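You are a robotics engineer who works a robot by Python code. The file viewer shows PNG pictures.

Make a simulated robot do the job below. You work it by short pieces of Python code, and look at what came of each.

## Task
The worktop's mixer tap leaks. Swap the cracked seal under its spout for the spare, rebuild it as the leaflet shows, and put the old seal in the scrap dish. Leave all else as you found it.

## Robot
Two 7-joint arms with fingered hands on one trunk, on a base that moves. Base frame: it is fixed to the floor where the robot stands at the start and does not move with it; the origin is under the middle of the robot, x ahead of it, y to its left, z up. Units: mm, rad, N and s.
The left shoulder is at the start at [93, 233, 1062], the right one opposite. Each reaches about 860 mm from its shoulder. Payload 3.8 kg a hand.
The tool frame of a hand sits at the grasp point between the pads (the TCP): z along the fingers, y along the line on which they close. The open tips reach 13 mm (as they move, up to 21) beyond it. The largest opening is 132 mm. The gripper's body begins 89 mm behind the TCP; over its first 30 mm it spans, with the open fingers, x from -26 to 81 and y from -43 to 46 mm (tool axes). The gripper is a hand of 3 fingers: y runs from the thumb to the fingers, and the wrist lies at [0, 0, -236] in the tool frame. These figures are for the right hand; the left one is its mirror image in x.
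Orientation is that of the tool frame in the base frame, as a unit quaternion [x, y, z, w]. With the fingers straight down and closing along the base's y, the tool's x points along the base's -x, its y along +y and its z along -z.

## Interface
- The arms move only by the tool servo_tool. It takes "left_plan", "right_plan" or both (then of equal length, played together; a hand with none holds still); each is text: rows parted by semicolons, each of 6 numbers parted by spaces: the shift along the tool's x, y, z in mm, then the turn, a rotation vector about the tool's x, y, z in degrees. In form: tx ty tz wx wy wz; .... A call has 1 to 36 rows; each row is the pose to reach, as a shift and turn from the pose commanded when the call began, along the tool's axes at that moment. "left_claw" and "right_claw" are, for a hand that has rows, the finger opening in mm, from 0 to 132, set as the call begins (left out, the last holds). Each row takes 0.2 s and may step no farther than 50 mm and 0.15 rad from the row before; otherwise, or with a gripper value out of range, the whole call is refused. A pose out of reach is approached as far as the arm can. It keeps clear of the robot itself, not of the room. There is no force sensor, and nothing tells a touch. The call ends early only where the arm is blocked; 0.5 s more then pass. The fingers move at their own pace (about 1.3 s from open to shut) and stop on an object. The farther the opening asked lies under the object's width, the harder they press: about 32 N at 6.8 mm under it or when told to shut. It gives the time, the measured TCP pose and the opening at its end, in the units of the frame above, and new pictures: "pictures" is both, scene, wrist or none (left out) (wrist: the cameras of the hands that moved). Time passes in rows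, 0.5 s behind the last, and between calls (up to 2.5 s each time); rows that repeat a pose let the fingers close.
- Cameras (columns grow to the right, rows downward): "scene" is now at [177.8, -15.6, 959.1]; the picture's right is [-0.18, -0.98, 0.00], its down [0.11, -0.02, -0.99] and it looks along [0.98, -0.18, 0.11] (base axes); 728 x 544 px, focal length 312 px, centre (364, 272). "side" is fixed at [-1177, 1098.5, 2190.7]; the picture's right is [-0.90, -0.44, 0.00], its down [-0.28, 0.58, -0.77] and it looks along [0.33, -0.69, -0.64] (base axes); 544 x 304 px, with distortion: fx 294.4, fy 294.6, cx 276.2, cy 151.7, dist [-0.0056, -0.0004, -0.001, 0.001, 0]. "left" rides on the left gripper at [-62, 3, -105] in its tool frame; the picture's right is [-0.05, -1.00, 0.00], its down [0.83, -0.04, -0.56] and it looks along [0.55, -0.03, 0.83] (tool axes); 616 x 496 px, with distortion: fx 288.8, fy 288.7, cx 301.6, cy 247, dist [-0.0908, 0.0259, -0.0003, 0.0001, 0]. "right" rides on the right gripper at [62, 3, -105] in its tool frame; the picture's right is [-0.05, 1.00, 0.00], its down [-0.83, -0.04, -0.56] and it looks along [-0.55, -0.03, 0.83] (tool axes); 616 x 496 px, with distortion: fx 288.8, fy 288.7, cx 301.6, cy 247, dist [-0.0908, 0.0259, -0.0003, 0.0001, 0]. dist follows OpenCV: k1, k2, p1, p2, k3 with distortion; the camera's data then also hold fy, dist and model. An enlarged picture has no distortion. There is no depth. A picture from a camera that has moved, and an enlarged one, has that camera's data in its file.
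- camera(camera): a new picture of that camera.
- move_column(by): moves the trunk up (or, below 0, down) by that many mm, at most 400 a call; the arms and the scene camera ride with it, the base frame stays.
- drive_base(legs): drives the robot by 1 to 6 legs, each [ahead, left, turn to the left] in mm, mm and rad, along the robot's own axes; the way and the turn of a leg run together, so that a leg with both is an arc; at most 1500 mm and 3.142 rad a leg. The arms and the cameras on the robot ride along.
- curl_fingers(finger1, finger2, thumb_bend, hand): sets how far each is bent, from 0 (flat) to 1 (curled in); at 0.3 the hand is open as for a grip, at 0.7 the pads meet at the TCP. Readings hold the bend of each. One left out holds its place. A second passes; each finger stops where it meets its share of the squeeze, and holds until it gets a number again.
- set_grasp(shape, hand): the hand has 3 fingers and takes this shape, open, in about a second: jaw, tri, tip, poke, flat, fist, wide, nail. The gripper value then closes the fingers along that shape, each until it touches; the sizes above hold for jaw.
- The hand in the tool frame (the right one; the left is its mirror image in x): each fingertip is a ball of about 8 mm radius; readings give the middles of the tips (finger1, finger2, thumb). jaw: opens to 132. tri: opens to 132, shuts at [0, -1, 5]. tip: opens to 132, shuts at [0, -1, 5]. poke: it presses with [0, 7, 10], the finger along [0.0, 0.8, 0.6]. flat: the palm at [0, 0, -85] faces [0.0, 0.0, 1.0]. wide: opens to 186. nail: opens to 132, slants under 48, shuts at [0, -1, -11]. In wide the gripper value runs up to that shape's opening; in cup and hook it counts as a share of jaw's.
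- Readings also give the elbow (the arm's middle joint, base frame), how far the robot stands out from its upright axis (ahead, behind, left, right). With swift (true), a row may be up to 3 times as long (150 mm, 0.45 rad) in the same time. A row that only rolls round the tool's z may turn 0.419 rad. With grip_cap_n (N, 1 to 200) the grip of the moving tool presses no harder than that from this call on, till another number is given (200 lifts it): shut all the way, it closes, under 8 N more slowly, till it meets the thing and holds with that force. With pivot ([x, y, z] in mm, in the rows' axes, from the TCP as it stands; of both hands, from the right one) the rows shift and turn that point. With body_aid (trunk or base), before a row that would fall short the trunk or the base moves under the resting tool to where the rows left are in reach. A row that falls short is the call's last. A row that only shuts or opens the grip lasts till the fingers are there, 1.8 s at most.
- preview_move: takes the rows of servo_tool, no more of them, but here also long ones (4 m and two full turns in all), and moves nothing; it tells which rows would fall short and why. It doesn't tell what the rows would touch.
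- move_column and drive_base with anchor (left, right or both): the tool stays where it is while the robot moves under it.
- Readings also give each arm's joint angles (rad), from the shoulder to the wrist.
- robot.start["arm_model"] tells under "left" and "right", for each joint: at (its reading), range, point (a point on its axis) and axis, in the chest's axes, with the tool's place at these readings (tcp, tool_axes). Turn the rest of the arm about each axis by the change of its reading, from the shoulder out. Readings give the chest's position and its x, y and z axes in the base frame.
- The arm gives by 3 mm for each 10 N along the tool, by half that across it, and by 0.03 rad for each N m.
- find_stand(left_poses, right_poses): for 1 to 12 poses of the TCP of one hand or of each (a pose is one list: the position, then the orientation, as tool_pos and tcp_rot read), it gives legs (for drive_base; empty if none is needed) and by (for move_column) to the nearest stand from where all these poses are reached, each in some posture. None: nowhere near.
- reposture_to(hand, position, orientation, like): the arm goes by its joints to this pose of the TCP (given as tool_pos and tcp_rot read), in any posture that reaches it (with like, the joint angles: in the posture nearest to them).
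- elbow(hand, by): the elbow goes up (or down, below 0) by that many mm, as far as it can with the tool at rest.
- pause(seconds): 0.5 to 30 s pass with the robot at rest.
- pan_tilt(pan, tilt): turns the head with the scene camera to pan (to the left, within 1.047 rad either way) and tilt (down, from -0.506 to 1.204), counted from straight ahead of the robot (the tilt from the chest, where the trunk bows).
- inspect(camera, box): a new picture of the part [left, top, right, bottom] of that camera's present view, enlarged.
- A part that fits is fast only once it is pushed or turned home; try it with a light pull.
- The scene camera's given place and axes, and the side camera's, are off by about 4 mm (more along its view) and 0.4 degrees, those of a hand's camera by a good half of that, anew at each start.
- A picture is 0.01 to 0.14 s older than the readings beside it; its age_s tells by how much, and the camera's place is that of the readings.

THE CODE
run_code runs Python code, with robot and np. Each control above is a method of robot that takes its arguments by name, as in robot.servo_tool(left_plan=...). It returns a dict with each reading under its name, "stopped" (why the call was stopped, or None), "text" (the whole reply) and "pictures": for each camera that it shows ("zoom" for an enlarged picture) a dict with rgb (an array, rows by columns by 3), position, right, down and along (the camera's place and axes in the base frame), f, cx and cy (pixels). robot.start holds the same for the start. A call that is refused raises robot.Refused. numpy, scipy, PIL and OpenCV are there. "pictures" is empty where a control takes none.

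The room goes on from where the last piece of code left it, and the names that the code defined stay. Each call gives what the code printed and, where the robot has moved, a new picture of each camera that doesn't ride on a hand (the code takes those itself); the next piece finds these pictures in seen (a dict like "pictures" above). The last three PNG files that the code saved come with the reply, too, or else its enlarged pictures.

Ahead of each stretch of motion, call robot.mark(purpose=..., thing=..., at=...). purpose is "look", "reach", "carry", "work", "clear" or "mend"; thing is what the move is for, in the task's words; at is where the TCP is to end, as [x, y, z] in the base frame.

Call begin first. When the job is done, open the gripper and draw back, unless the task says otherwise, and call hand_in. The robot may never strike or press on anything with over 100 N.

Request:
begin()

```text
The code runs in /workdir/runs/start0.
t: 0.0
left_tool_pos: [426.4, 107.2, 1094.8]
left_tcp_rot: [0.0, 1.0, -0.001, 0.0]
left_opening: 131.8
left_shape: jaw
left_bend: [0.3, 0.3, 0.3]
left_fingertips: [[-11.9, 74.0, 4.9], [11.9, 74.2, 4.3], [0.4, -75.6, 4.2]]
left_joint angles: [2.363, 1.028, -0.991, 1.731, -1.07, 2.011, -0.159]
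left_elbow: [359.7, 363.7, 1190.2]
right_tool_pos: [292.6, -229.6, 1065.1]
right_tcp_rot: [0.0, 1.0, 0.0, 0.001]
right_opening: 131.9
right_shape: jaw
right_bend: [0.3, 0.3, 0.3]
right_fingertips: [[11.8, 73.6, 5.5], [-12.4, 73.7, 5.2], [-0.3, -74.7, 3.8]]
right_joint angles: [0.728, 2.402, 0.466, 2.175, -0.553, 1.567, 2.496]
right_elbow: [101.9, -456.4, 1279.2]
trunk travel left (down, up): [-350.0, 132.0]
robot x, y, heading: [-2.4, 1.4, 0.0]
stands out: [513.0, 280.0, 434.0, 533.0]
chest position: [46.8, -0.3, 1049.7]
chest axes: [[0.874, 0.0, -0.4859], [0.0, 1.0, 0.0], [0.4859, 0.0, 0.874]]
head pan, tilt: [-0.178, -0.112]
at 0 s; pictures: scene, side
```

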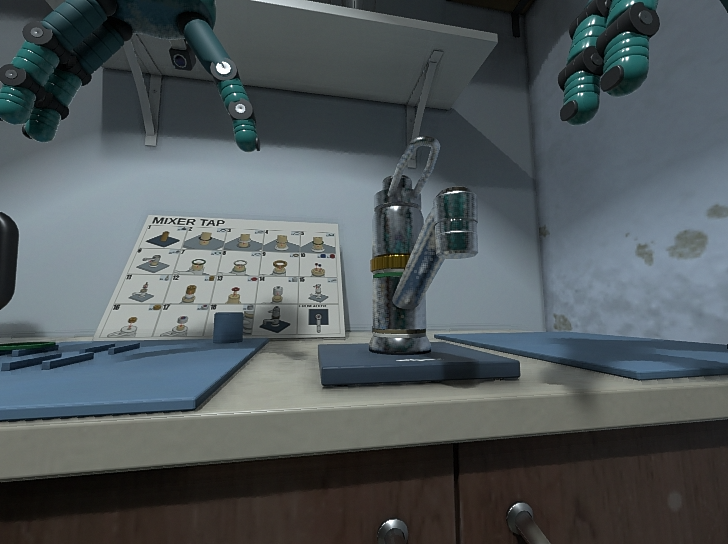

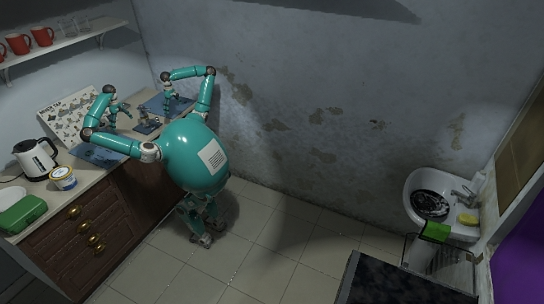

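```python
import numpy as np, cv2, json
from PIL import Image
def save(p,name):
    Image.fromarray(p['rgb']).save(name)
print(robot.start.keys())
print(robot.start['arm_model'])
r=robot.inspect(camera='scene',box=[90,205,350,345]); save(r['pictures']['zoom'],'a.png'); print(r['text'])
r=robot.inspect(camera='scene',box=[310,125,530,395]); save(r['pictures']['zoom'],'b.png')
r=robot.inspect(camera='side',box=[20,70,220,200]); save(r['pictures']['zoom'],'c.png')
```

```text
dict_keys(['stopped', 'text', 't', 'left_tool_pos', 'left_tcp_rot', 'left_opening', 'left_shape', 'left_bend', 'left_fingertips', 'left_joint angles', 'left_elbow', 'right_tool_pos', 'right_tcp_rot', 'right_opening', 'right_shape', 'right_bend', 'right_fingertips', 'right_joint angles', 'right_elbow', 'trunk travel left (down, up)', 'robot x, y, heading', 'stands out', 'chest position', 'chest axes', 'head pan, tilt', 'pictures', 'arm_model'])
{'left': {'at': [2.36248, 1.02852, -0.991, 1.73137, -1.07006, 2.00992, -0.15848], 'range': [[-1.15192, 2.96706], [-0.40143, 2.56563], [-2.56563, 2.56563], [0.03491, 2.51327], [-2.86234, 2.86234], [-2.00713, 2.00713], [-3.00197, 3.00197]], 'point': [[20.0, 173.9, 0.0], [34.3, 232.6, 33.4], [85.0, 278.9, 101.4], [203.4, 362.6, 276.9], [210.9, 287.6, 342.2], [194.2, 106.8, 431.7], [221.0, 106.8, 383.6]], 'axis': [[0.0, -0.9553, -0.2955], [-0.7116, -0.2076, 0.6712], [-0.5243, -0.4791, -0.704], [0.8515, -0.2935, -0.4345], [0.0823, 0.8932, -0.442], [0.8631, 0.1579, 0.4798], [-0.4861, 0.0013, 0.8739]], 'slides': [False, False, False, False, False, False, False], 'tcp': [309.1, 106.5, 225.2], 'tool_axes': [[-0.8739, -0.0001, -0.4861], [0.0005, 1.0, -0.0012], [0.4861, -0.0013, -0.8739]]}, 'right': {'at': [0.72798, 2.40122, 0.46653, 2.17485, -0.55379, 1.56748, 2.496], 'range':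 [[-1.15192, 2.96706], [-0.40143, 2.56563], [-2.56563, 2.56563], [0.03491, 2.51327], [-2.86234, 2.86234], [-2.00713, 2.00713], [-3.00197, 3.00197]], 'point': [[20.0, -173.9, 0.0], [33.6, -241.4, 4.9], [1.0, -310.3, 64.5], [-62.9, -456.9, 226.4], [-14.0, -390.2, 282.1], [92.8, -228.6, 340.8], [119.5, -228.6, 292.7]], 'axis': [[0.0, -0.9553, 0.2955], [-0.7465, -0.1966, -0.6357], [-0.3367, -0.7124, 0.6157], [-0.8484, 0.5132, 0.1299], [0.5275, 0.7986, 0.2899], [-0.6979, 0.6019, -0.3882], [0.4863, 0.0002, -0.8738]], 'slides': [False, False, False, False, False, False, False], 'tcp': [207.7, -228.5, 134.2], 'tool_axes': [[-0.8738, 0.0002, -0.4863], [0.0001, 1.0, 0.0003], [0.4863, 0.0002, -0.8738]]}}
2.80 times; it has an f, cx and cy of its own
at 0 s; pictures: a.png, b.png, c.png
```

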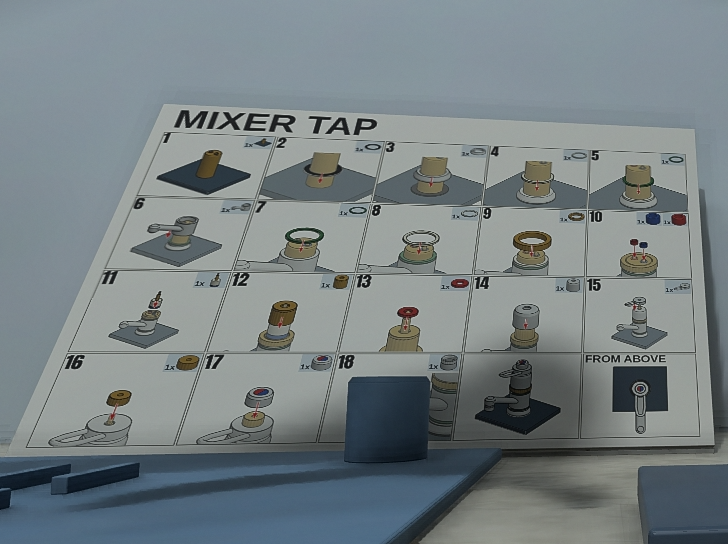

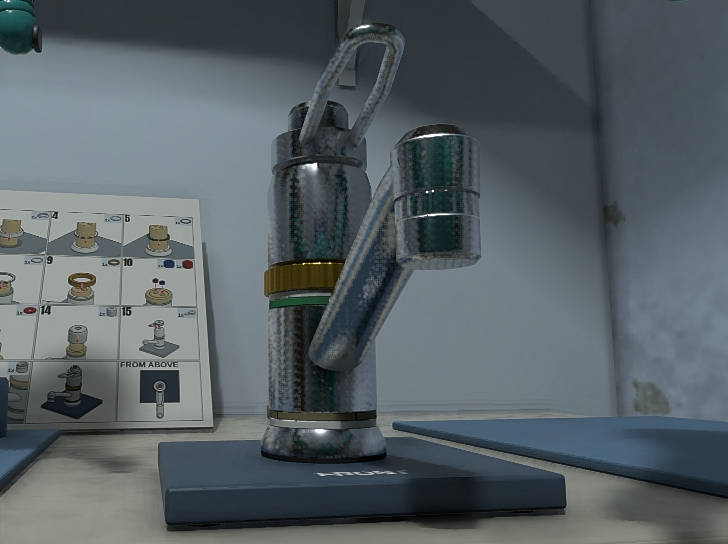

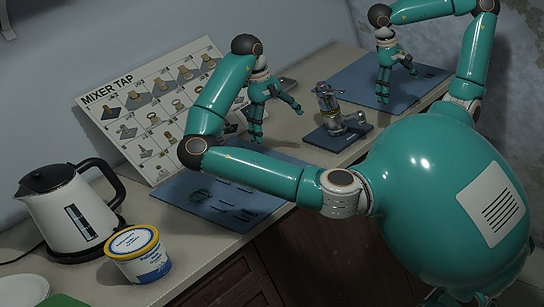

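```python
r=robot.inspect(camera='scene',box=[125,220,245,310]); save(r['pictures']['zoom'],'a.png')
r=robot.inspect(camera='scene',box=[225,220,345,310]); save(r['pictures']['zoom'],'b.png')
r=robot.inspect(camera='scene',box=[100,262,220,345]); save(r['pictures']['zoom'],'c.png')
```

```text
at 0 s; pictures: a.png, b.png, c.png
```

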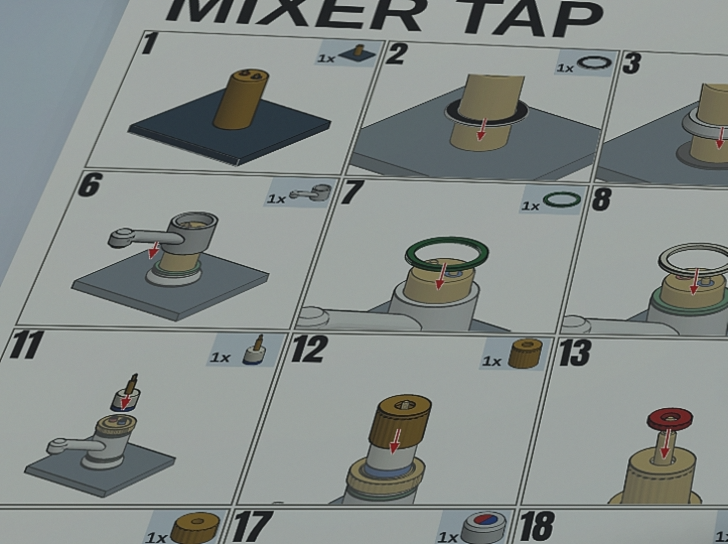

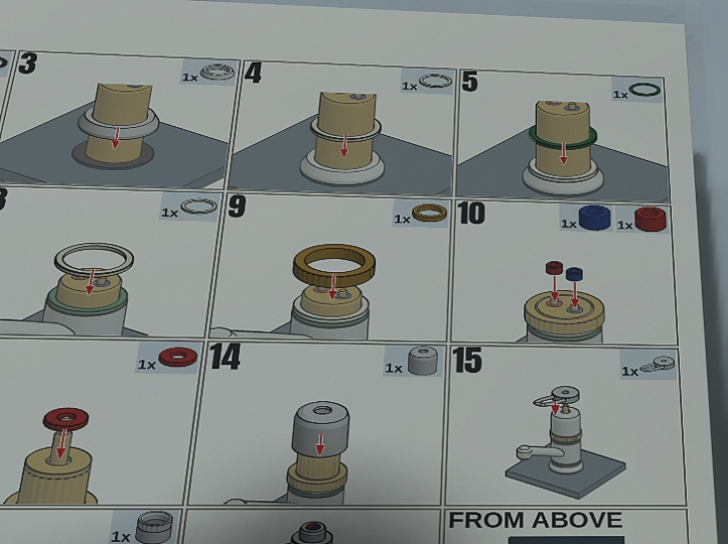

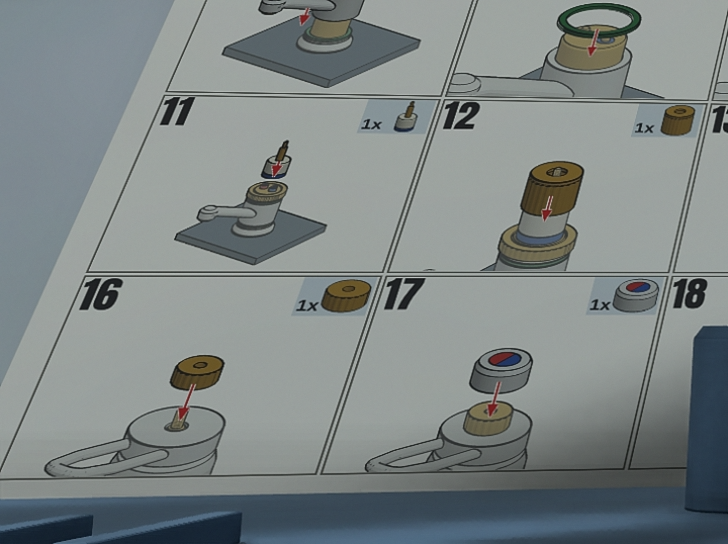

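```python
r=robot.camera(camera='left'); L0=r['pictures']['left']; save(L0,'a.png'); print({k:v for k,v in L0.items() if k!='rgb'})
r=robot.camera(camera='right'); R0=r['pictures']['right']; save(R0,'b.png'); print({k:v for k,v in R0.items() if k!='rgb'})
r=robot.inspect(camera='scene',box=[225,262,345,345]); save(r['pictures']['zoom'],'c.png')
S0=robot.start['pictures']['scene']; print({k:v for k,v in S0.items() if k!='rgb'})
```

```text
{'position': array([ 489.3,  108.4, 1200.8]), 'right': array([ 0.0533, -0.9985,  0.0018]), 'down': array([-0.8303, -0.0433,  0.5556]), 'along': array([-0.5547, -0.0311, -0.8315]), 'f': 288.8, 'cx': 301.6, 'cy': 247.0, 'fy': 288.7, 'dist': array([-0.0908,  0.0259, -0.0003,  0.0001,  0.    ]), 'model': 'radial', 'age_s': 0.031}
{'position': array([ 230.9, -224.7, 1170.2]), 'right': array([0.0524, 0.9986, 0.0013]), 'down': array([ 0.8294, -0.0442,  0.557 ]), 'along': array([ 0.5563, -0.0281, -0.8305]), 'f': 288.8, 'cx': 301.6, 'cy': 247.0, 'fy': 288.7, 'dist': array([-0.0908,  0.0259, -0.0003,  0.0001,  0.    ]), 'model': 'radial', 'age_s': 0.02}
{'position': array([177.8, -15.6, 959.1]), 'right': array([-0.1775, -0.9841,  0.    ]), 'down': array([ 0.1104, -0.0199, -0.9937]), 'along': array([ 0.9779, -0.1763,  0.1121]), 'f': 312.3, 'cx': 364.0, 'cy': 272.0, 'age_s': 0.042}
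at 0 s; pictures: a.png, b.png, c.png
```

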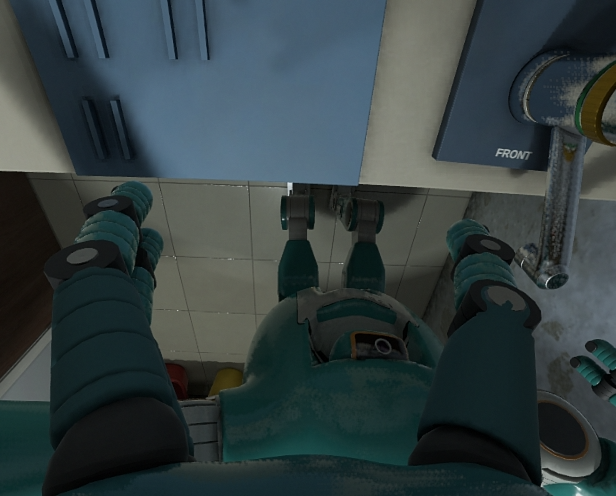

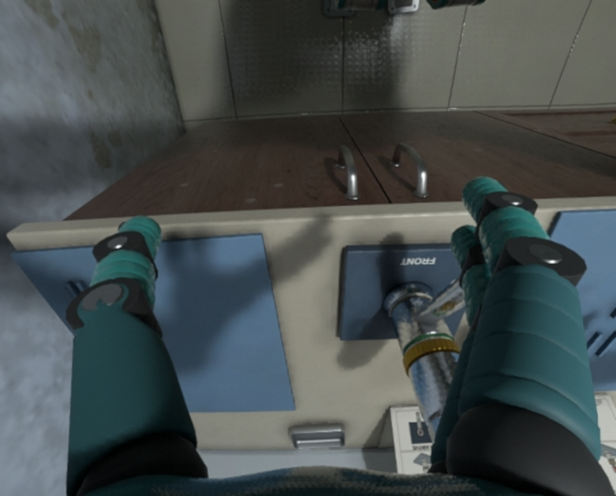

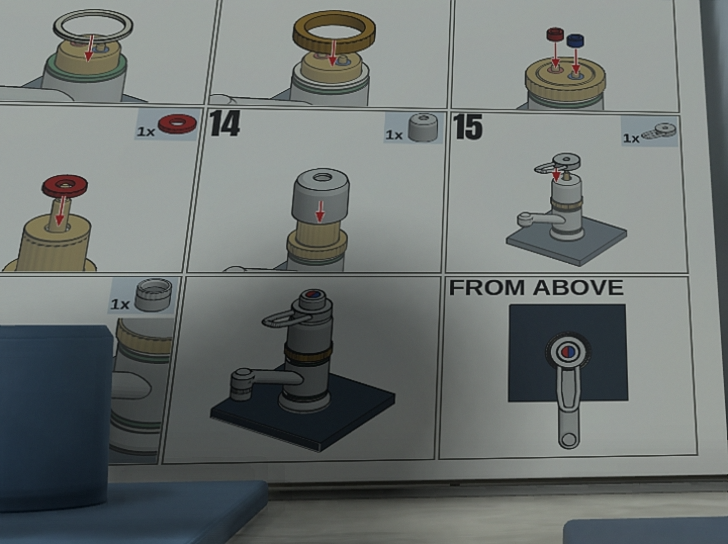

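```python
r=robot.inspect(camera='side',box=[65,120,155,180]); save(r['pictures']['zoom'],'a.png')
r=robot.inspect(camera='side',box=[115,80,205,140]); save(r['pictures']['zoom'],'b.png')
r=robot.inspect(camera='scene',box=[0,295,280,425]); save(r['pictures']['zoom'],'c.png')
```

```text
at 0 s; pictures: a.png, b.png, c.png
```

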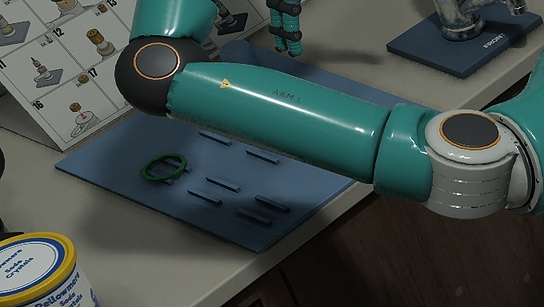

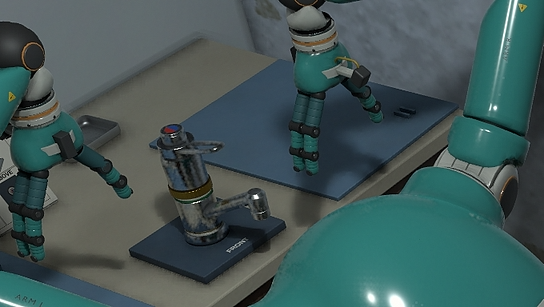

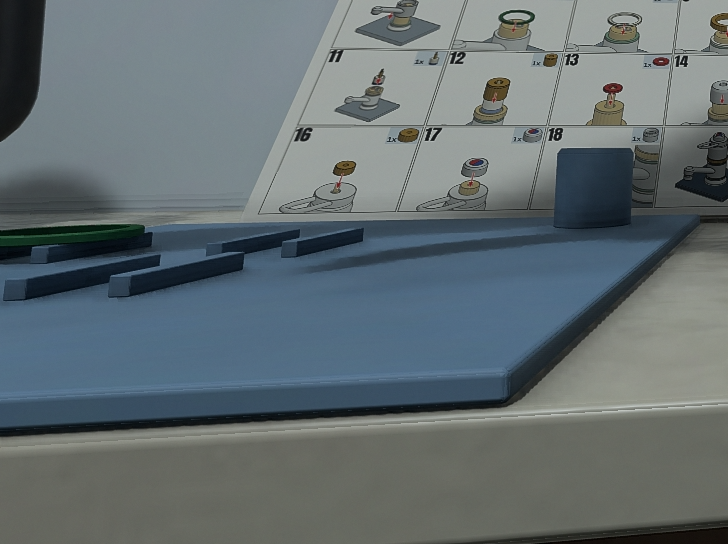

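```python
from scipy.spatial.transform import Rotation as Rot
from scipy.optimize import least_squares
def Kd(p):
    K=np.array([[p['f'],0,p['cx']],[0,p.get('fy',p['f']),p['cy']],[0,0,1.]])
    d=np.array(p['dist'],float) if p.get('dist') is not None else np.zeros(5)
    return K,d
def Rc(p):
    M=np.array([p['right'],p['down'],p['along']],float).T
    U,_,Vt=np.linalg.svd(M); return U@Vt
def ray(p,u,v):
    K,d=Kd(p)
    x=cv2.undistortPointsIter(np.array([[[u,v]]],float),K,d,None,None,(3,50,1e-9))[0,0]
    w=Rc(p)@np.array([x[0],x[1],1.]); return np.array(p['position'],float),w/np.linalg.norm(w)
def proj(p,P):
    P=np.atleast_2d(np.array(P,float)); K,d=Kd(p)
    Q=(P-np.array(p['position']))@Rc(p)
    return cv2.projectPoints(Q,np.zeros(3),np.zeros(3),K,d)[0][:,0]
def onz(p,u,v,z):
    o,w=ray(p,u,v); return o+w*(z-o[2])/w[2]
def tri(*obs):
    A=np.zeros((3,3));b=np.zeros(3);rs=[]
    for p,u,v in obs:
        o,w=ray(p,u,v);M=np.eye(3)-np.outer(w,w);A+=M;b+=M@o;rs.append((o,M))
    X=np.linalg.solve(A,b); return X.round(1),[round(float(np.linalg.norm(M@(X-o))),1) for o,M in rs]
def zoom(cam,box,name=None):
    p=robot.inspect(camera=cam,box=[int(b) for b in box])['pictures']['zoom']
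    if name: save(p,name)
    return p
np.set_printoptions(precision=2,suppress=True,linewidth=160)
D0=robot.start['pictures']['side']
print('plate FL top',tri((S0,321.5,368),(L0,437,159)))
print('plate FR top',tri((S0,520,362),(R0,346,249)))
print('left mat FR',tri((S0,195,399),(L0,358,184),(R0,557,213)))
print('right mat FL',tri((S0,639,373),(R0,262,234)))
zl=zoom('left',[420,0,616,300],'a.png')
zr=zoom('right',[320,230,500,440],'b.png')
zs=zoom('scene',[350,240,450,365],'c.png')
```

```text
plate FL top (array([413.4, -29.3, 916.5]), [3.0, 3.0])
plate FR top (array([ 408. , -185.2,  914.9]), [1.1, 1.1])
left mat FR (array([377.4,  43.7, 907.4]), [2.7, 2.5, 0.3])
right mat FL (array([ 388.7, -274.6,  907.3]), [0.6, 0.6])
at 0 s; pictures: a.png, b.png, c.png
```

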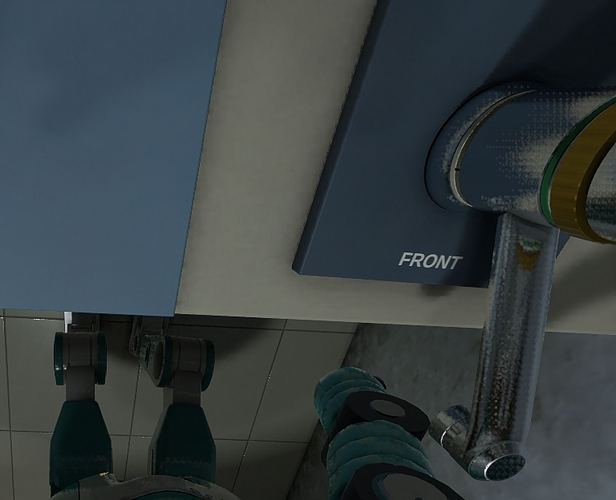

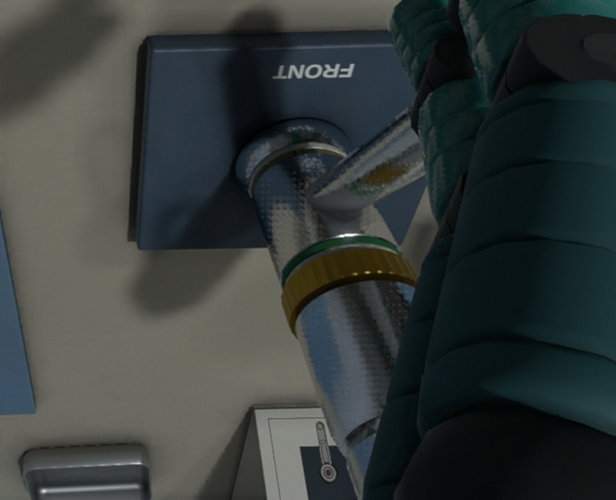

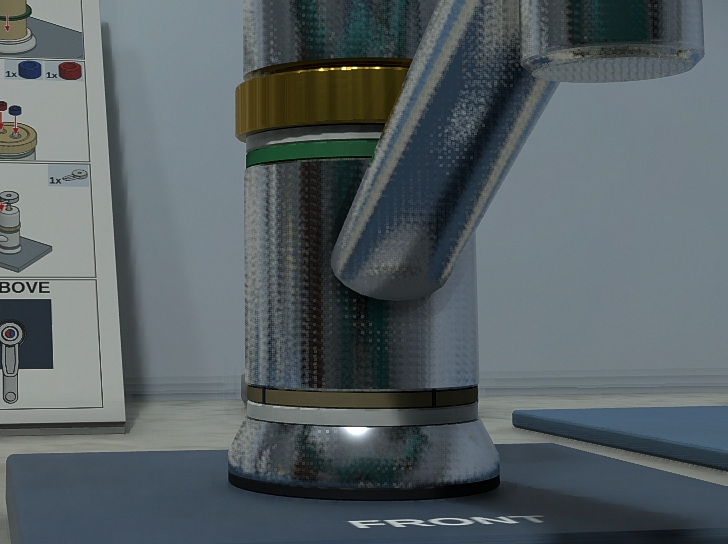

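```python
Z0a=zoom('scene',[345,130,465,220],'a.png')
Z0b=zoom('scene',[360,205,480,295],'b.png')
Z0c=zoom('scene',[340,275,460,365],'c.png')
print({k:v for k,v in Z0a.items() if k!='rgb'})
```

```text
{'position': array([177.8, -15.6, 959.1]), 'right': array([-0.18, -0.98,  0.  ]), 'down': array([ 0.11, -0.02, -0.99]), 'along': array([ 0.98, -0.18,  0.11]), 'f': 1887.5, 'cx': 116.2, 'cy': 858.3, 'age_s': 0.042}
at 0 s; pictures: a.png, b.png, c.png
```

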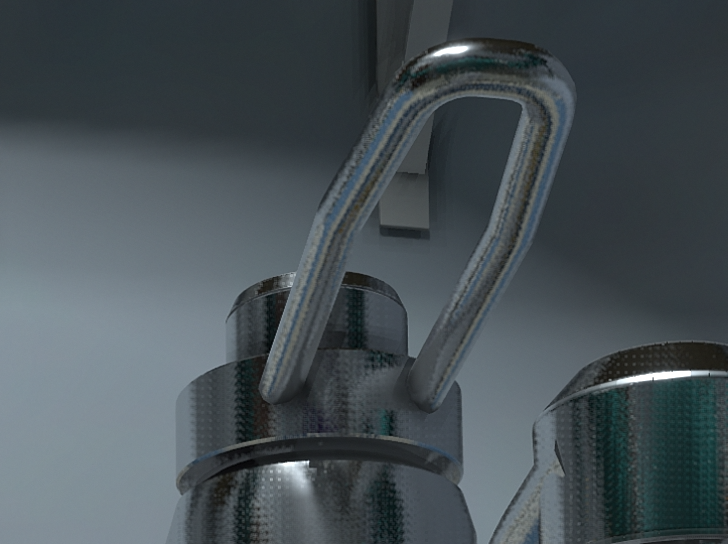

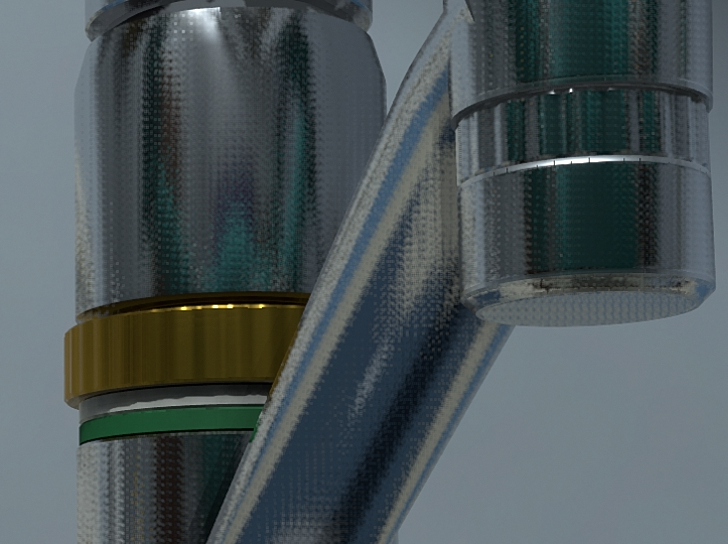

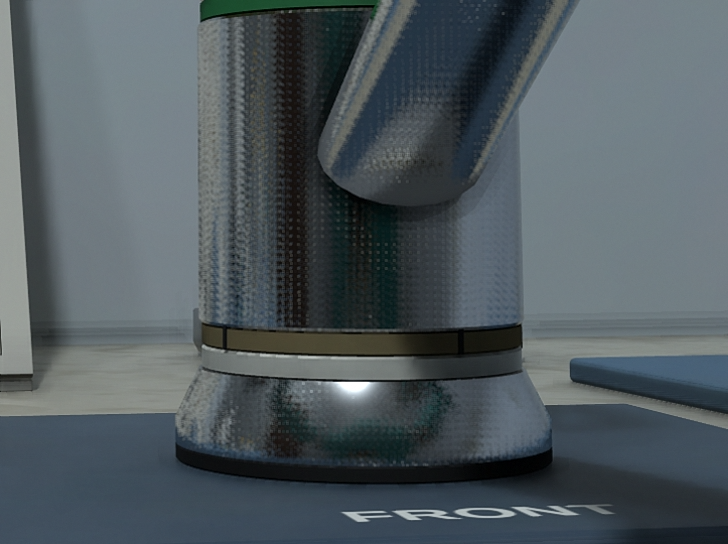

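```python
def crop(p,box,s,name=None):
    im=Image.fromarray(p['rgb']).crop(box); im=im.resize((int(im.width*s),int(im.height*s)),Image.BICUBIC)
    if name: im.save(name)
    return im
z=zoom('scene',[255,248,335,308],'a.png')
z=zoom('scene',[125,272,205,338],'b.png')
z=zoom('scene',[255,295,340,340],'c.png')
```

```text
at 0 s; pictures: a.png, b.png, c.png
```

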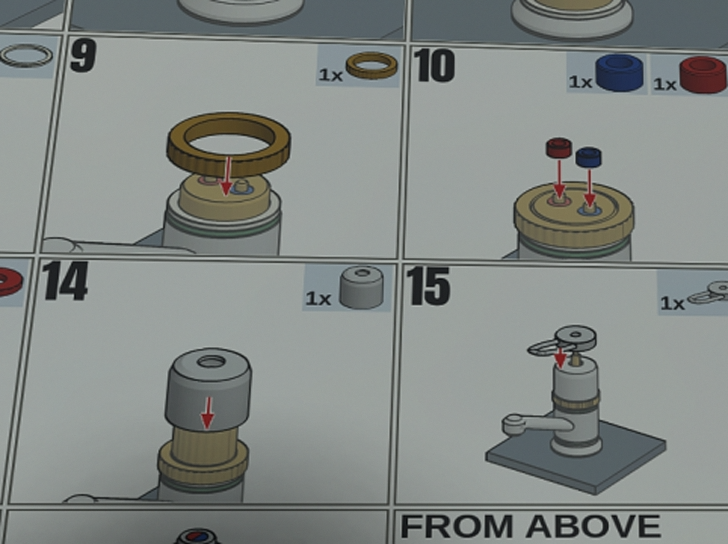

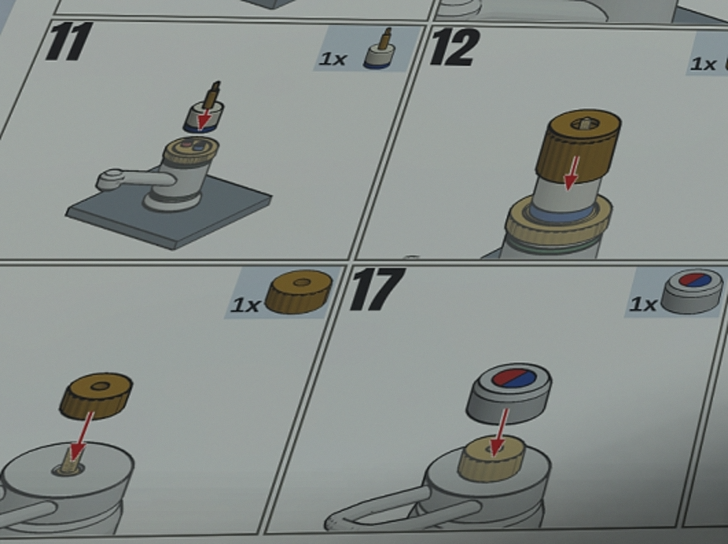

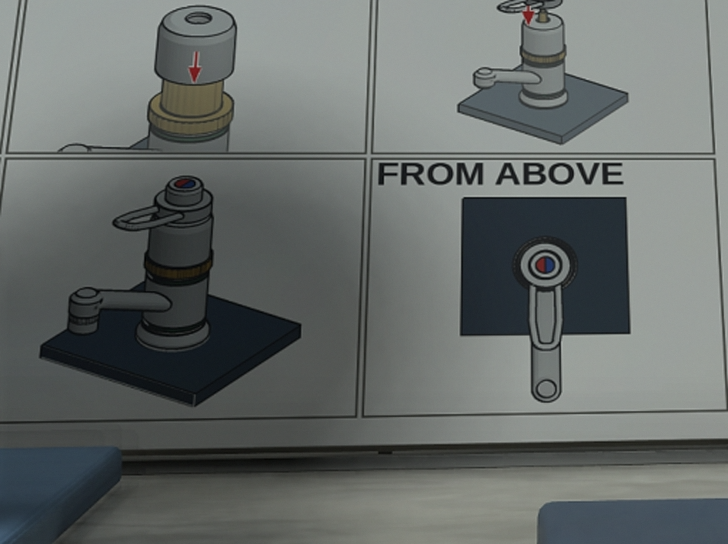

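```python
robot.mark(purpose='look',thing='tap and mats',at=[426,107,1220])
r=robot.move_column(by=125); print(r['text'])
r=robot.pan_tilt(pan=-0.2,tilt=0.5); print(r['text']); S1=r['pictures']['scene']; print({k:v for k,v in S1.items() if k!='rgb'})
L1=robot.camera(camera='left')['pictures']['left']; save(L1,'a.png')
R1=robot.camera(camera='right')['pictures']['right']; save(R1,'b.png')
```

```text
t: 2.7
left_tool_pos: [426.2, 105.7, 1218.9]
left_tcp_rot: [0.001, 1.0, 0.0, -0.002]
left_opening: 131.8
left_shape: jaw
left_bend: [0.3, 0.3, 0.3]
left_fingertips: [[-11.9, 74.0, 4.9], [11.9, 74.2, 4.3], [0.4, -75.6, 4.2]]
left_joint angles: [1.958, 0.873, -0.981, 1.525, -1.208, 2.011, -0.353]
left_elbow: [312.5, 345.1, 1322.6]
right_tool_pos: [294.5, -229.3, 1190.0]
right_tcp_rot: [0.0, 1.0, -0.001, 0.0]
right_opening: 131.9
right_shape: jaw
right_bend: [0.3, 0.3, 0.3]
right_fingertips: [[11.8, 73.6, 5.5], [-12.4, 73.7, 5.2], [-0.3, -74.7, 3.8]]
right_joint angles: [0.112, 2.564, 0.504, 2.026, -0.536, 1.405, 2.262]
right_elbow: [53.9, -409.9, 1451.7]
trunk travel left (down, up): [-475.0, 7.0]
robot x, y, heading: [-2.3, 1.4, 0.0]
stands out: [514.0, 280.0, 419.0, 482.0]
chest position: [-11.7, -0.5, 1178.2]
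chest axes: [[0.9881, 0.0, -0.1541], [0.0, 1.0, 0.0], [0.1541, 0.0, 0.9881]]
head pan, tilt: [-0.178, -0.003]
t: 4.0
left_tool_pos: [425.4, 105.8, 1220.3]
left_tcp_rot: [0.001, 1.0, 0.0, -0.001]
left_opening: 131.8
left_shape: jaw
left_bend: [0.3, 0.3, 0.3]
left_fingertips: [[-11.9, 74.0, 4.9], [11.9, 74.2, 4.3], [0.4, -75.6, 4.2]]
left_joint angles: [1.958, 0.873, -0.981, 1.527, -1.208, 2.011, -0.351]
left_elbow: [312.5, 345.1, 1322.6]
right_tool_pos: [294.1, -229.2, 1190.5]
right_tcp_rot: [0.0, 1.0, -0.001, 0.001]
right_opening: 131.9
right_shape: jaw
right_bend: [0.3, 0.3, 0.3]
right_fingertips: [[11.8, 73.6, 5.5], [-12.4, 73.7, 5.2], [-0.3, -74.7, 3.8]]
right_joint angles: [0.113, 2.564, 0.504, 2.026, -0.536, 1.405, 2.262]
right_elbow: [53.9, -409.9, 1451.7]
trunk travel left (down, up): [-475.0, 7.0]
robot x, y, heading: [-2.4, 1.4, 0.0]
stands out: [514.0, 280.0, 419.0, 483.0]
chest position: [-11.9, -0.5, 1178.2]
chest axes: [[0.9881, 0.0, -0.1539], [0.0, 1.0, 0.0], [0.1539, 0.0, 0.9881]]
head pan, tilt: [-0.201, 0.497]
{'position': array([ 198.4,  -18.5, 1061.2]), 'right': array([-0.2 , -0.98,  0.  ]), 'down': array([-0.47,  0.1 , -0.88]), 'along': array([ 0.86, -0.18, -0.48]), 'f': 312.3, 'cx': 364.0, 'cy': 272.0, 'age_s': 0.039}
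at 4 s; pictures: scene, side, a.png, b.png
```

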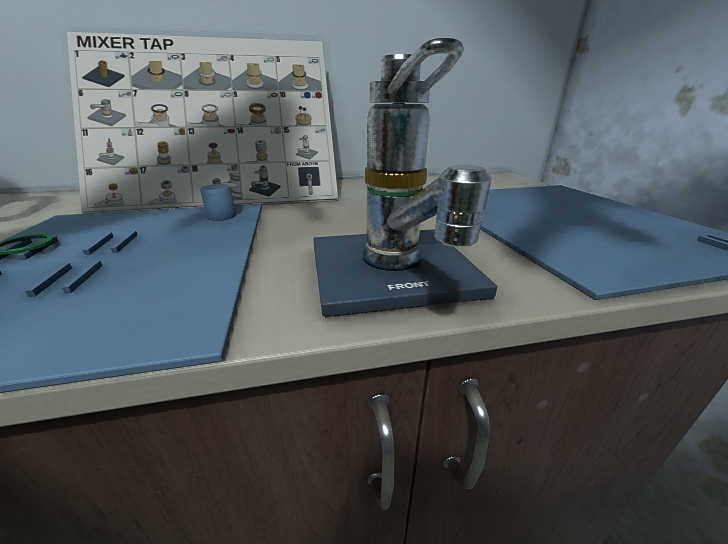

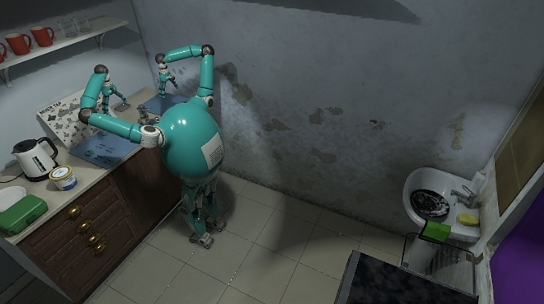

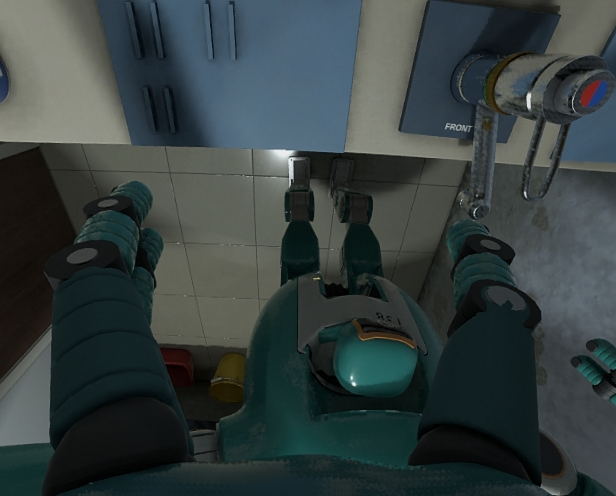

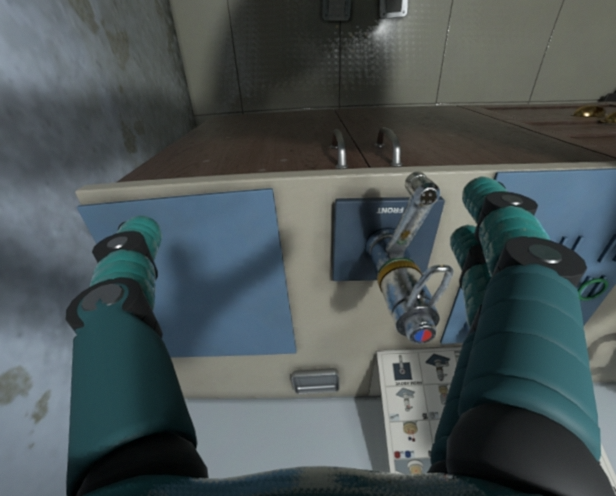

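```python
Z1l=zoom('left',[440,20,616,162],'a.png')
Z1r=zoom('right',[325,165,475,350],'b.png')
Z1s=zoom('scene',[340,30,500,150],'c.png')
```

```text
at 4 s; pictures: a.png, b.png, c.png
```

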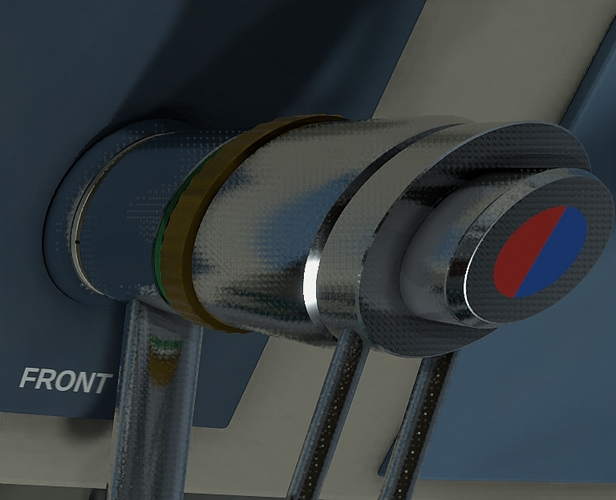

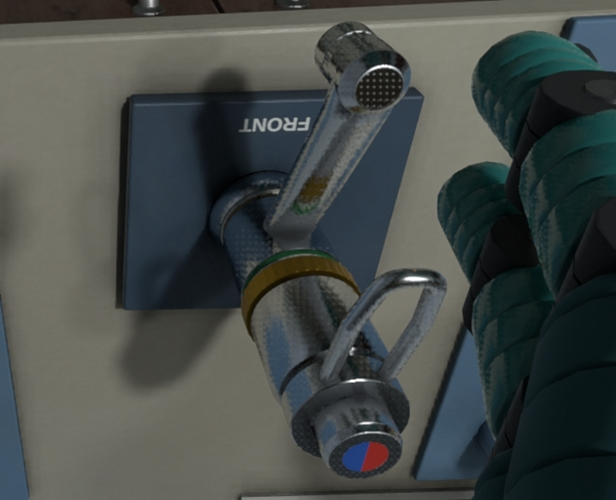

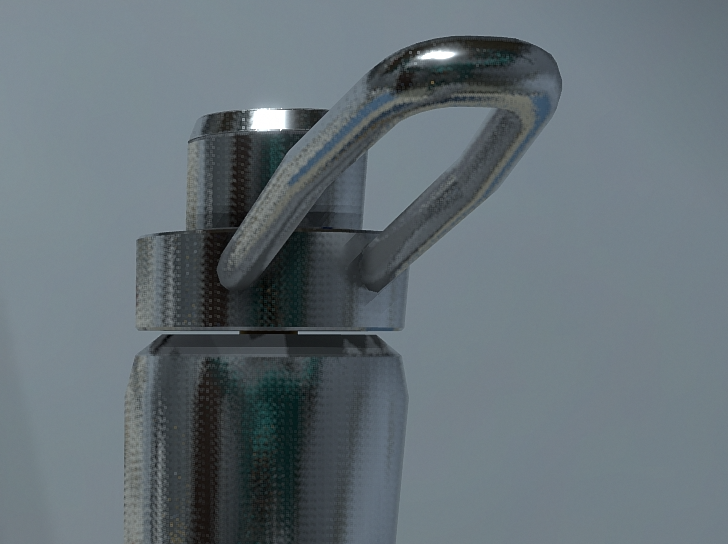

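```python
Z1s2=zoom('scene',[335,155,495,275],'a.png')
Z1s3=zoom('scene',[0,170,260,320],'b.png')
Z1l2=zoom('left',[90,0,270,150],'c.png')
```

```text
at 4 s; pictures: a.png, b.png, c.png
```

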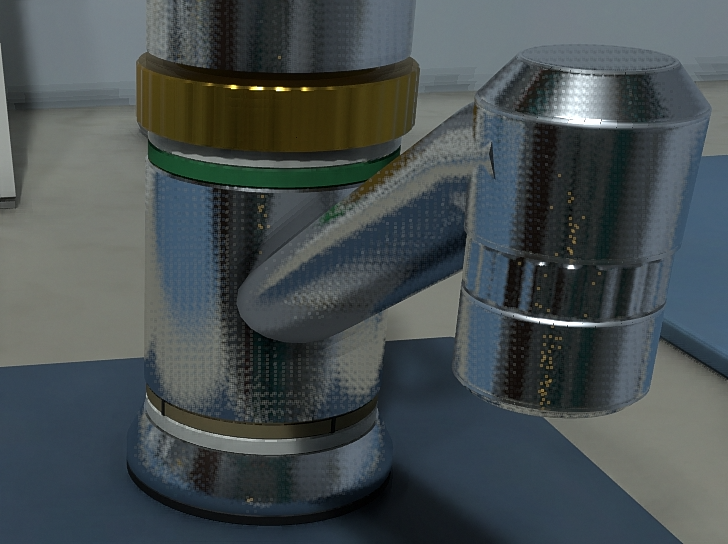

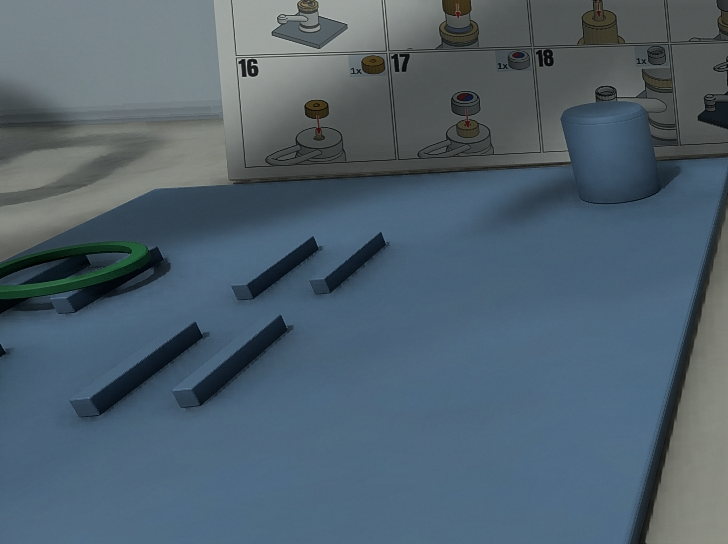

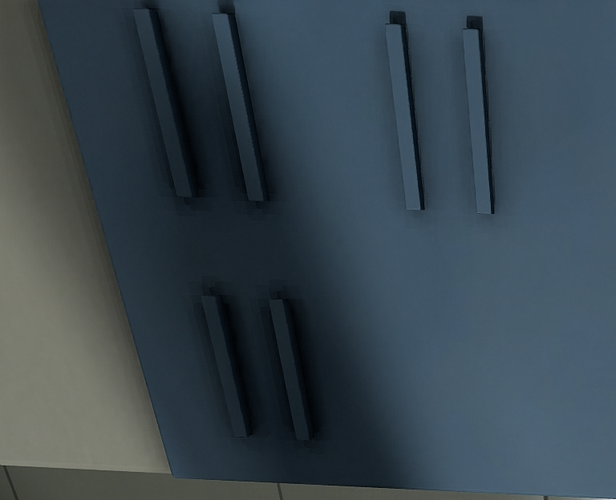

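```python
print('cap top',tri((Z1l,540,251),(Z1r,365,457)), tri((Z1l,540,251),(Z1r,365,457),(Z1s,277,110)))
print('spout tip top',tri((Z1r,379,87),(Z1s2,597,58)))
def sil(p,l,r):
    # vertical cylinder silhouettes: bearing and half angle
    o,w1=ray(p,*l);_,w2=ray(p,*r)
    a1=np.arctan2(w1[1],w1[0]);a2=np.arctan2(w2[1],w2[0]);return o,(a1+a2)/2,abs(a1-a2)/2
for nm,p,l,r in [('spout0',Z0c,(199,200),(522,200)),('seal0',Z0c,(201.5,333),(523,331)),('flange',Z0c,(176,445),(552,445)),('cap0',Z0a,(226,340),(409,340)),('lev0',Z0a,(176,440),(463,440)),('dome0',Z0b,(75,150),(387,150)),
   ('cap1',Z1s,(188,170),(367,170)),('lev1',Z1s,(136,290),(407,290)),('dome1',Z1s,(124,430),(407,430)),('ring1',Z1s2,(136,90),(419,90)),('spout1',Z1s2,(146,330),(385,330)),('flange1',Z1s2,(127,465),(392,465))]:
    o,a,h=sil(p,l,r); d=(472-o[0])/np.cos(a)
    print(nm,'y at x=472',round(o[1]+d*np.sin(a),2),'R',round(d*np.sin(h),2))
```

```text
cap top (array([ 483.6, -108.9, 1096.5]), [0.7, 0.7]) (array([ 484.4, -108. , 1095.6]), [1.9, 0.3, 1.8])
spout tip top (array([ 352.4, -104.4, 1031.2]), [0.3, 0.3])
spout0 y at x=472 -103.34 R 25.68
seal0 y at x=472 -103.36 R 25.37
flange y at x=472 -103.32 R 29.43
cap0 y at x=472 -102.89 R 15.24
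lev0 y at x=472 -102.9 R 23.72
dome0 y at x=472 -102.9 R 25.52
cap1 y at x=472 -103.14 R 15.03
lev1 y at x=472 -102.96 R 23.51
dome1 y at x=472 -103.04 R 25.58
ring1 y at x=472 -103.02 R 27.47
spout1 y at x=472 -102.93 R 25.2
flange1 y at x=472 -102.94 R 29.31
at 4 s; pictures: none, as the robot has not moved
```

```python
AX=np.array([484.,-107.])
def oncyl(p,u,v,R,c=None):
    c=AX if c is None else c
    o,w=ray(p,u,v); a=w[0]**2+w[1]**2; b=2*((o[:2]-c)@w[:2]); cc=(o[:2]-c)@(o[:2]-c)-R*R
    t=(-b-np.sqrt(b*b-4*a*cc))/(2*a); return o+t*w
for nm,p,u,v,R in [('plate',Z0c,364,483,30.5),('gasket top',Z0c,364,467,30.5),('flange top',Z0c,362,380,26.5),('white top',Z0c,362,357,26.5),('seal top',Z0c,362,332,26.5),('spout top',Z0c,340,6,26.5),
 ('spout top',Z0b,230,429,26.5),('green top',Z0b,230,405,26.5),('ring bot',Z0b,230,382,28.6),('ring top edge',Z0b,230,304,28.6),('dome bot',Z0b,230,291,26.6),('lever bot',Z0a,320,433,24.6),('lever top',Z0a,335,348,24.6),('cap edge',Z0a,345,284,15.8),
 ('1 plate',Z1s2,260,526,30.5),('1 white bot',Z1s2,262,454,26.5),('1 white top',Z1s2,262,438,26.5),('1 seal top',Z1s2,262,425,26.5),('1 spout top',Z1s2,272,188,26.5),('1 green top',Z1s2,272,168,26.5),('1 ring bot',Z1s2,275,152,28.6),('1 ring top',Z1s2,275,87,28.6),('1 dome bot',Z1s2,275,71,26.6),
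 ('1 dome top',Z1s,270,334,20),('1 lever bot',Z1s,270,331,24.6),('1 lever top',Z1s,300,229,24.6),('1 cap edge',Z1s,270,131,15.8),('1 cap top',Z1s,270,108,13.5)]:
    print(nm,oncyl(p,u,v,R))
print('mat',tri((S1,221,357),(L1,345,152),(R1,496,173)), tri((S1,597,295),(R1,272,189)))
print('rails', tri((Z1s3,186,391),(Z1l2,484,212)),tri((Z1s3,83,401),(Z1l2,413,209)),tri((Z1s3,277,316),(Z1l2,470,29)),tri((Z1s3,190,323),(Z1l2,393,24)))
zm=905
for nm,p,pts in [('rightmat',R1,[(272,189),(296,353),(170,357),(80,205)]),('worktop',R1,[(78,192),(300,396)]),('dish',R1,[(292,372),(337,372),(293,390),(339,390)]),('leftmat',L1,[(345,152),(133,145)]),('leftmat',S1,[(261,205),(55,216),(218,217)])]:
    print(nm,[onz(p,u,v,zm).round() for u,v in pts])
for pts in [[(146,9),(183,196)],[(223,13),(256,201)],[(209,296),(241,436)],[(277,299),(304,439)],[(393,24),(413,209)],[(470,29),(484,212)]]:
    print([onz(Z1l2,u,v,911).round(1) for u,v in pts])
for pts in [[(240,287),(312,237)],[(318,281),(378,233)],[(62,299),(155,247)]]:
    print([onz(Z1s3,u,v,911).round(1) for u,v in pts])
print('shelf',tri((S0,497,37),(D0,126,22)))
```

```text
plate [454.73 -98.41 916.53]
gasket top [454.72 -98.44 918.86]
flange top [458.6  -99.46 931.21]
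white top [458.58 -99.5  934.64]
seal top [458.57 -99.55 938.38]
spout top [459.48 -96.94 988.25]
spout top [458.89 -98.52 988.23]
green top [458.88 -98.56 991.98]
ring bot [456.85 -98.01 995.32]
ring top edge [ 456.8   -98.15 1007.51]
dome bot [ 458.71  -98.74 1009.9 ]
lever bot [ 460.48  -99.78 1060.82]
lever top [ 459.86 -102.28 1074.9 ]
cap edge [ 468.2  -106.73 1089.53]
1 plate [454.67 -98.64 917.15]
1 white bot [458.58 -99.53 932.31]
1 white top [458.62 -99.37 936.03]
1 seal top [458.66 -99.25 939.02]
1 spout top [458.73 -99.01 988.96]
1 green top [458.79 -98.84 992.8 ]
1 ring bot [456.65 -98.63 996.36]
1 ring top [ 456.83  -98.08 1008.29]
1 dome bot [ 458.78  -98.54 1010.78]
1 dome top [ 464.9  -101.07 1060.29]
1 lever bot [ 460.51  -99.69 1060.75]
1 lever top [ 459.62 -103.73 1075.52]
1 cap edge [ 469.46 -100.82 1089.84]
1 cap top [ 471.74 -101.34 1093.24]
mat (array([376. ,  43.2, 908.3]), [2.5, 3.1, 0.6]) (array([ 389.5, -275.1,  906.6]), [1.7, 1.7])
rails (array([486.1, 192.9, 915.6]), [1.6, 1.6]) (array([485.7, 220.9, 915.5]), [1.5, 1.5]) (array([541.1, 193.2, 915.6]), [1.5, 1.5]) (array([540.8, 221. , 915.6]), [1.8, 1.8])
rightmat [array([ 388., -276.,  905.]), array([ 768., -265.,  905.]), array([ 776., -553.,  905.]), array([ 395., -578.,  905.])]
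worktop [array([ 374., -571.,  905.]), array([ 950., -266.,  905.])]
dish [array([ 840., -279.,  905.]), array([ 846., -174.,  905.]), array([ 920., -282.,  905.]), array([ 926., -167.,  905.])]
leftmat [array([376.,  40., 905.]), array([375., 349., 905.])]
leftmat [array([754.,  50., 905.]), array([757., 361., 905.]), array([700., 110., 905.])]
[array([542. , 309.3, 911. ]), array([486.3, 311.7, 911. ])]
[array([542.3, 281.8, 911. ]), array([486.1, 283.1, 911. ])]
[array([451.8, 310.5, 911. ]), array([396.3, 310.7, 911. ])]
[array([452.1, 282.2, 911. ]), array([396.4, 282.2, 911. ])]
[array([542.4, 220.7, 911. ]), array([486.5, 220.8, 911. ])]
[array([542.4, 192.8, 911. ]), array([486.9, 192.5, 911. ])]
[array([584.9, 230.7, 911. ]), array([642.1, 229.5, 911. ])]
[array([585.2, 202.1, 911. ]), array([641.7, 201.4, 911. ])]
[array([586., 294., 911.]), array([642.5, 293.6, 911. ])]
shelf (array([ 748. , -416.5, 1555.8]), [2.5, 2.5])
at 4 s; pictures: none, as the robot has not moved
```

```python
from scipy.spatial.transform import Slerp
print('lever tip',tri((Z1r,413,278),(Z1s,470,65)))
DOWN=Rot.from_quat([0,1,0,0])
def yawR(deg): return Rot.from_euler('z',deg,degrees=True)*DOWN
last=r
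cmd={h:[np.array(r[h+'_tool_pos'],float),Rot.from_quat(r[h+'_tcp_rot'])] for h in('left','right')}
def plan(h,wps,acc=16.):
    """wps: list of dict(p, R, v (mm/row on the way there), b (blend radius at this point))"""
    P=[cmd[h][0]];Rs=[cmd[h][1]];V=[None];B=[0]
    for w in wps:
        P.append(np.array(w['p'],float));Rs.append(w['R'] if w.get('R') is not None else Rs[-1]);V.append(w.get('v',45));B.append(w.get('b',0))
    n=len(P)-1; sl=Slerp(np.arange(n+1),Rot.concatenate(Rs))
    Ls=[max(np.linalg.norm(P[i+1]-P[i]),1e-6) for i in range(n)]
    pts=[];us=[];vs=[]
    fr=lambda i,j:(min(B[i]/Ls[j],0.9 if (B[j]==0 or B[j+1]==0) else 0.5) if 0<i<n else 0)
    for i in range(n):
        a=fr(i,i);b=1-fr(i+1,i)
        for t in np.linspace(a,b,60,endpoint=(i==n-1)):
            pts.append(P[i]+t*(P[i+1]-P[i]));us.append(i+t);vs.append(V[i+1])
        if i<n-1 and B[i+1]>0:
            c=fr(i+1,i+1);A=P[i]+b*(P[i+1]-P[i]);C=P[i+1]+c*(P[i+2]-P[i+1])
            for t in np.linspace(0,1,40,endpoint=False):
                pts.append((1-t)**2*A+2*t*(1-t)*P[i+1]+t*t*C);us.append((1-t)**2*(i+b)+2*t*(1-t)*(i+1)+t*t*(i+1+c));vs.append(max(V[i+1],V[i+2]))
    pts=np.array(pts);us=np.clip(us,0,n);vs=np.array(vs,float);RR=sl(us)
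    ds=np.linalg.norm(np.diff(pts,axis=0),axis=1);da=(RR[:-1].inv()*RR[1:]).magnitude()
    ds=np.maximum(np.maximum(ds,da*45/0.13),1e-7)
    v=vs.copy();v[0]=min(v[0],3);v[-1]=min(v[-1],2)
    for i in range(1,len(v)): v[i]=min(v[i],np.sqrt(v[i-1]**2+2*acc*ds[i-1]))
    for i in range(len(v)-2,-1,-1): v[i]=min(v[i],np.sqrt(v[i+1]**2+2*acc*ds[i]))
    T=np.r_[0,np.cumsum(ds/((v[1:]+v[:-1])/2))];N=max(1,int(np.ceil(T[-1]-0.05)))
    tt=np.linspace(0,T[-1],N+1)[1:]
    return [(np.array([np.interp(t,T,pts[:,k]) for k in range(3)]),sl(float(np.clip(np.interp(t,T,us),0,n)))) for t in tt]
def rows(h,poses):
    p0,R0=cmd[h]
    return '; '.join(' '.join('%.3f'%x for x in np.r_[R0.inv().apply(p-p0),(R0.inv()*R).as_rotvec(degrees=True)]) for p,R in poses)
def W(p,R=None,v=45,b=0): return dict(p=p,R=R,v=v,b=b)
def tips(h,rr=None):
    rr=rr or last
    return Rot.from_quat(rr[h+'_tcp_rot']).apply(np.array(rr[h+'_fingertips']))+np.array(rr[h+'_tool_pos'])
def circ(T):
    A=2*(T[1:,:2]-T[0,:2]);b=(T[1:,:2]**2).sum(1)-(T[0,:2]**2).sum();c=np.linalg.solve(A,b)
    return np.r_[c,T[:,2].mean()],np.linalg.norm(T[0,:2]-c)-8
def show(h,rr=None):
    rr=rr or last
    p=np.array(rr[h+'_tool_pos']);R=Rot.from_quat(rr[h+'_tcp_rot'])
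    c,rad=circ(tips(h,rr))
    print(h,'t',rr['t'],'stop',rr['stopped'],'pos',p,'meas-cmd',p-cmd[h][0],'rot err',(R*cmd[h][1].inv()).as_rotvec(degrees=True),'open',rr[h+'_opening'])
    print('   tips',np.array(rr[h+'_fingertips']).tolist(),'centre',c,'R %.1f'%rad,'q',rr[h+'_joint angles'],'elbow',rr[h+'_elbow'],'chest',rr['chest position'])
LOG=[]
def run(plans,claws={},quiet=False,**kw):
    global last
    N=max(len(v) for v in plans.values());args={}
    for h,ps in plans.items():
        ps=list(ps)+[ps[-1]]*(N-len(ps));plans[h]=ps;args[h+'_plan']=rows(h,ps)
        if claws.get(h) is not None: args[h+'_claw']=claws[h]
    rr=robot.servo_tool(**args,**kw);last=rr
    for h,ps in plans.items():
        cmd[h]=[ps[-1][0].copy(),ps[-1][1]]
        if not quiet: show(h,rr)
    LOG.append(rr)
    extra=[l for l in rr['text'].split('\n') if not any(l.startswith(k) for k in('t:','left_','right_','trunk travel','robot x','stands out','chest','head pan'))]
    if extra: print('   NOTE',extra)
    return rr
def go(h,wps,claw=None,hold=0,**kw):
    ps=plan(h,wps);ps+= [ps[-1]]*hold
    return run({h:ps},{h:claw},**kw)
def grip(h,claw,n=1,**kw):
    return run({h:[tuple(cmd[h])]*n},{h:claw},**kw)
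def prev(h,poses):
    rr=robot.preview_move(**{h+'_plan':rows(h,poses)});print(h,rr['text'][:700])
prev('right',[(np.array(p,float),DOWN) for p in [(484,-108,1170),(484,-108,1095),(484,-108,1150),(430,-330,1100),(430,-330,920),(600,-330,920),(600,-480,920),(430,-540,920),(484,-108,1100),(484,-108,945)]])
prev('left',[(np.array(p,float),DOWN) for p in [(484,-108,1150),(484,-108,1060),(484,-108,945),(514,207,1000),(514,207,925),(613,308,925),(700,110,1000)]])
```

```text
lever tip (array([ 398.2, -104.8, 1089.2]), [0.6, 0.6])
Traceback (most recent call last):
  File "code13", line 7, in <module>
    cmd={h:[np.array(r[h+'_tool_pos'],float),Rot.from_quat(r[h+'_tcp_rot'])] for h in('left','right')}
                     ~^^^^^^^^^^^^^^^
TypeError: tuple indices must be integers or slices, not str
at 4 s; pictures: none, as the robot has not moved
```

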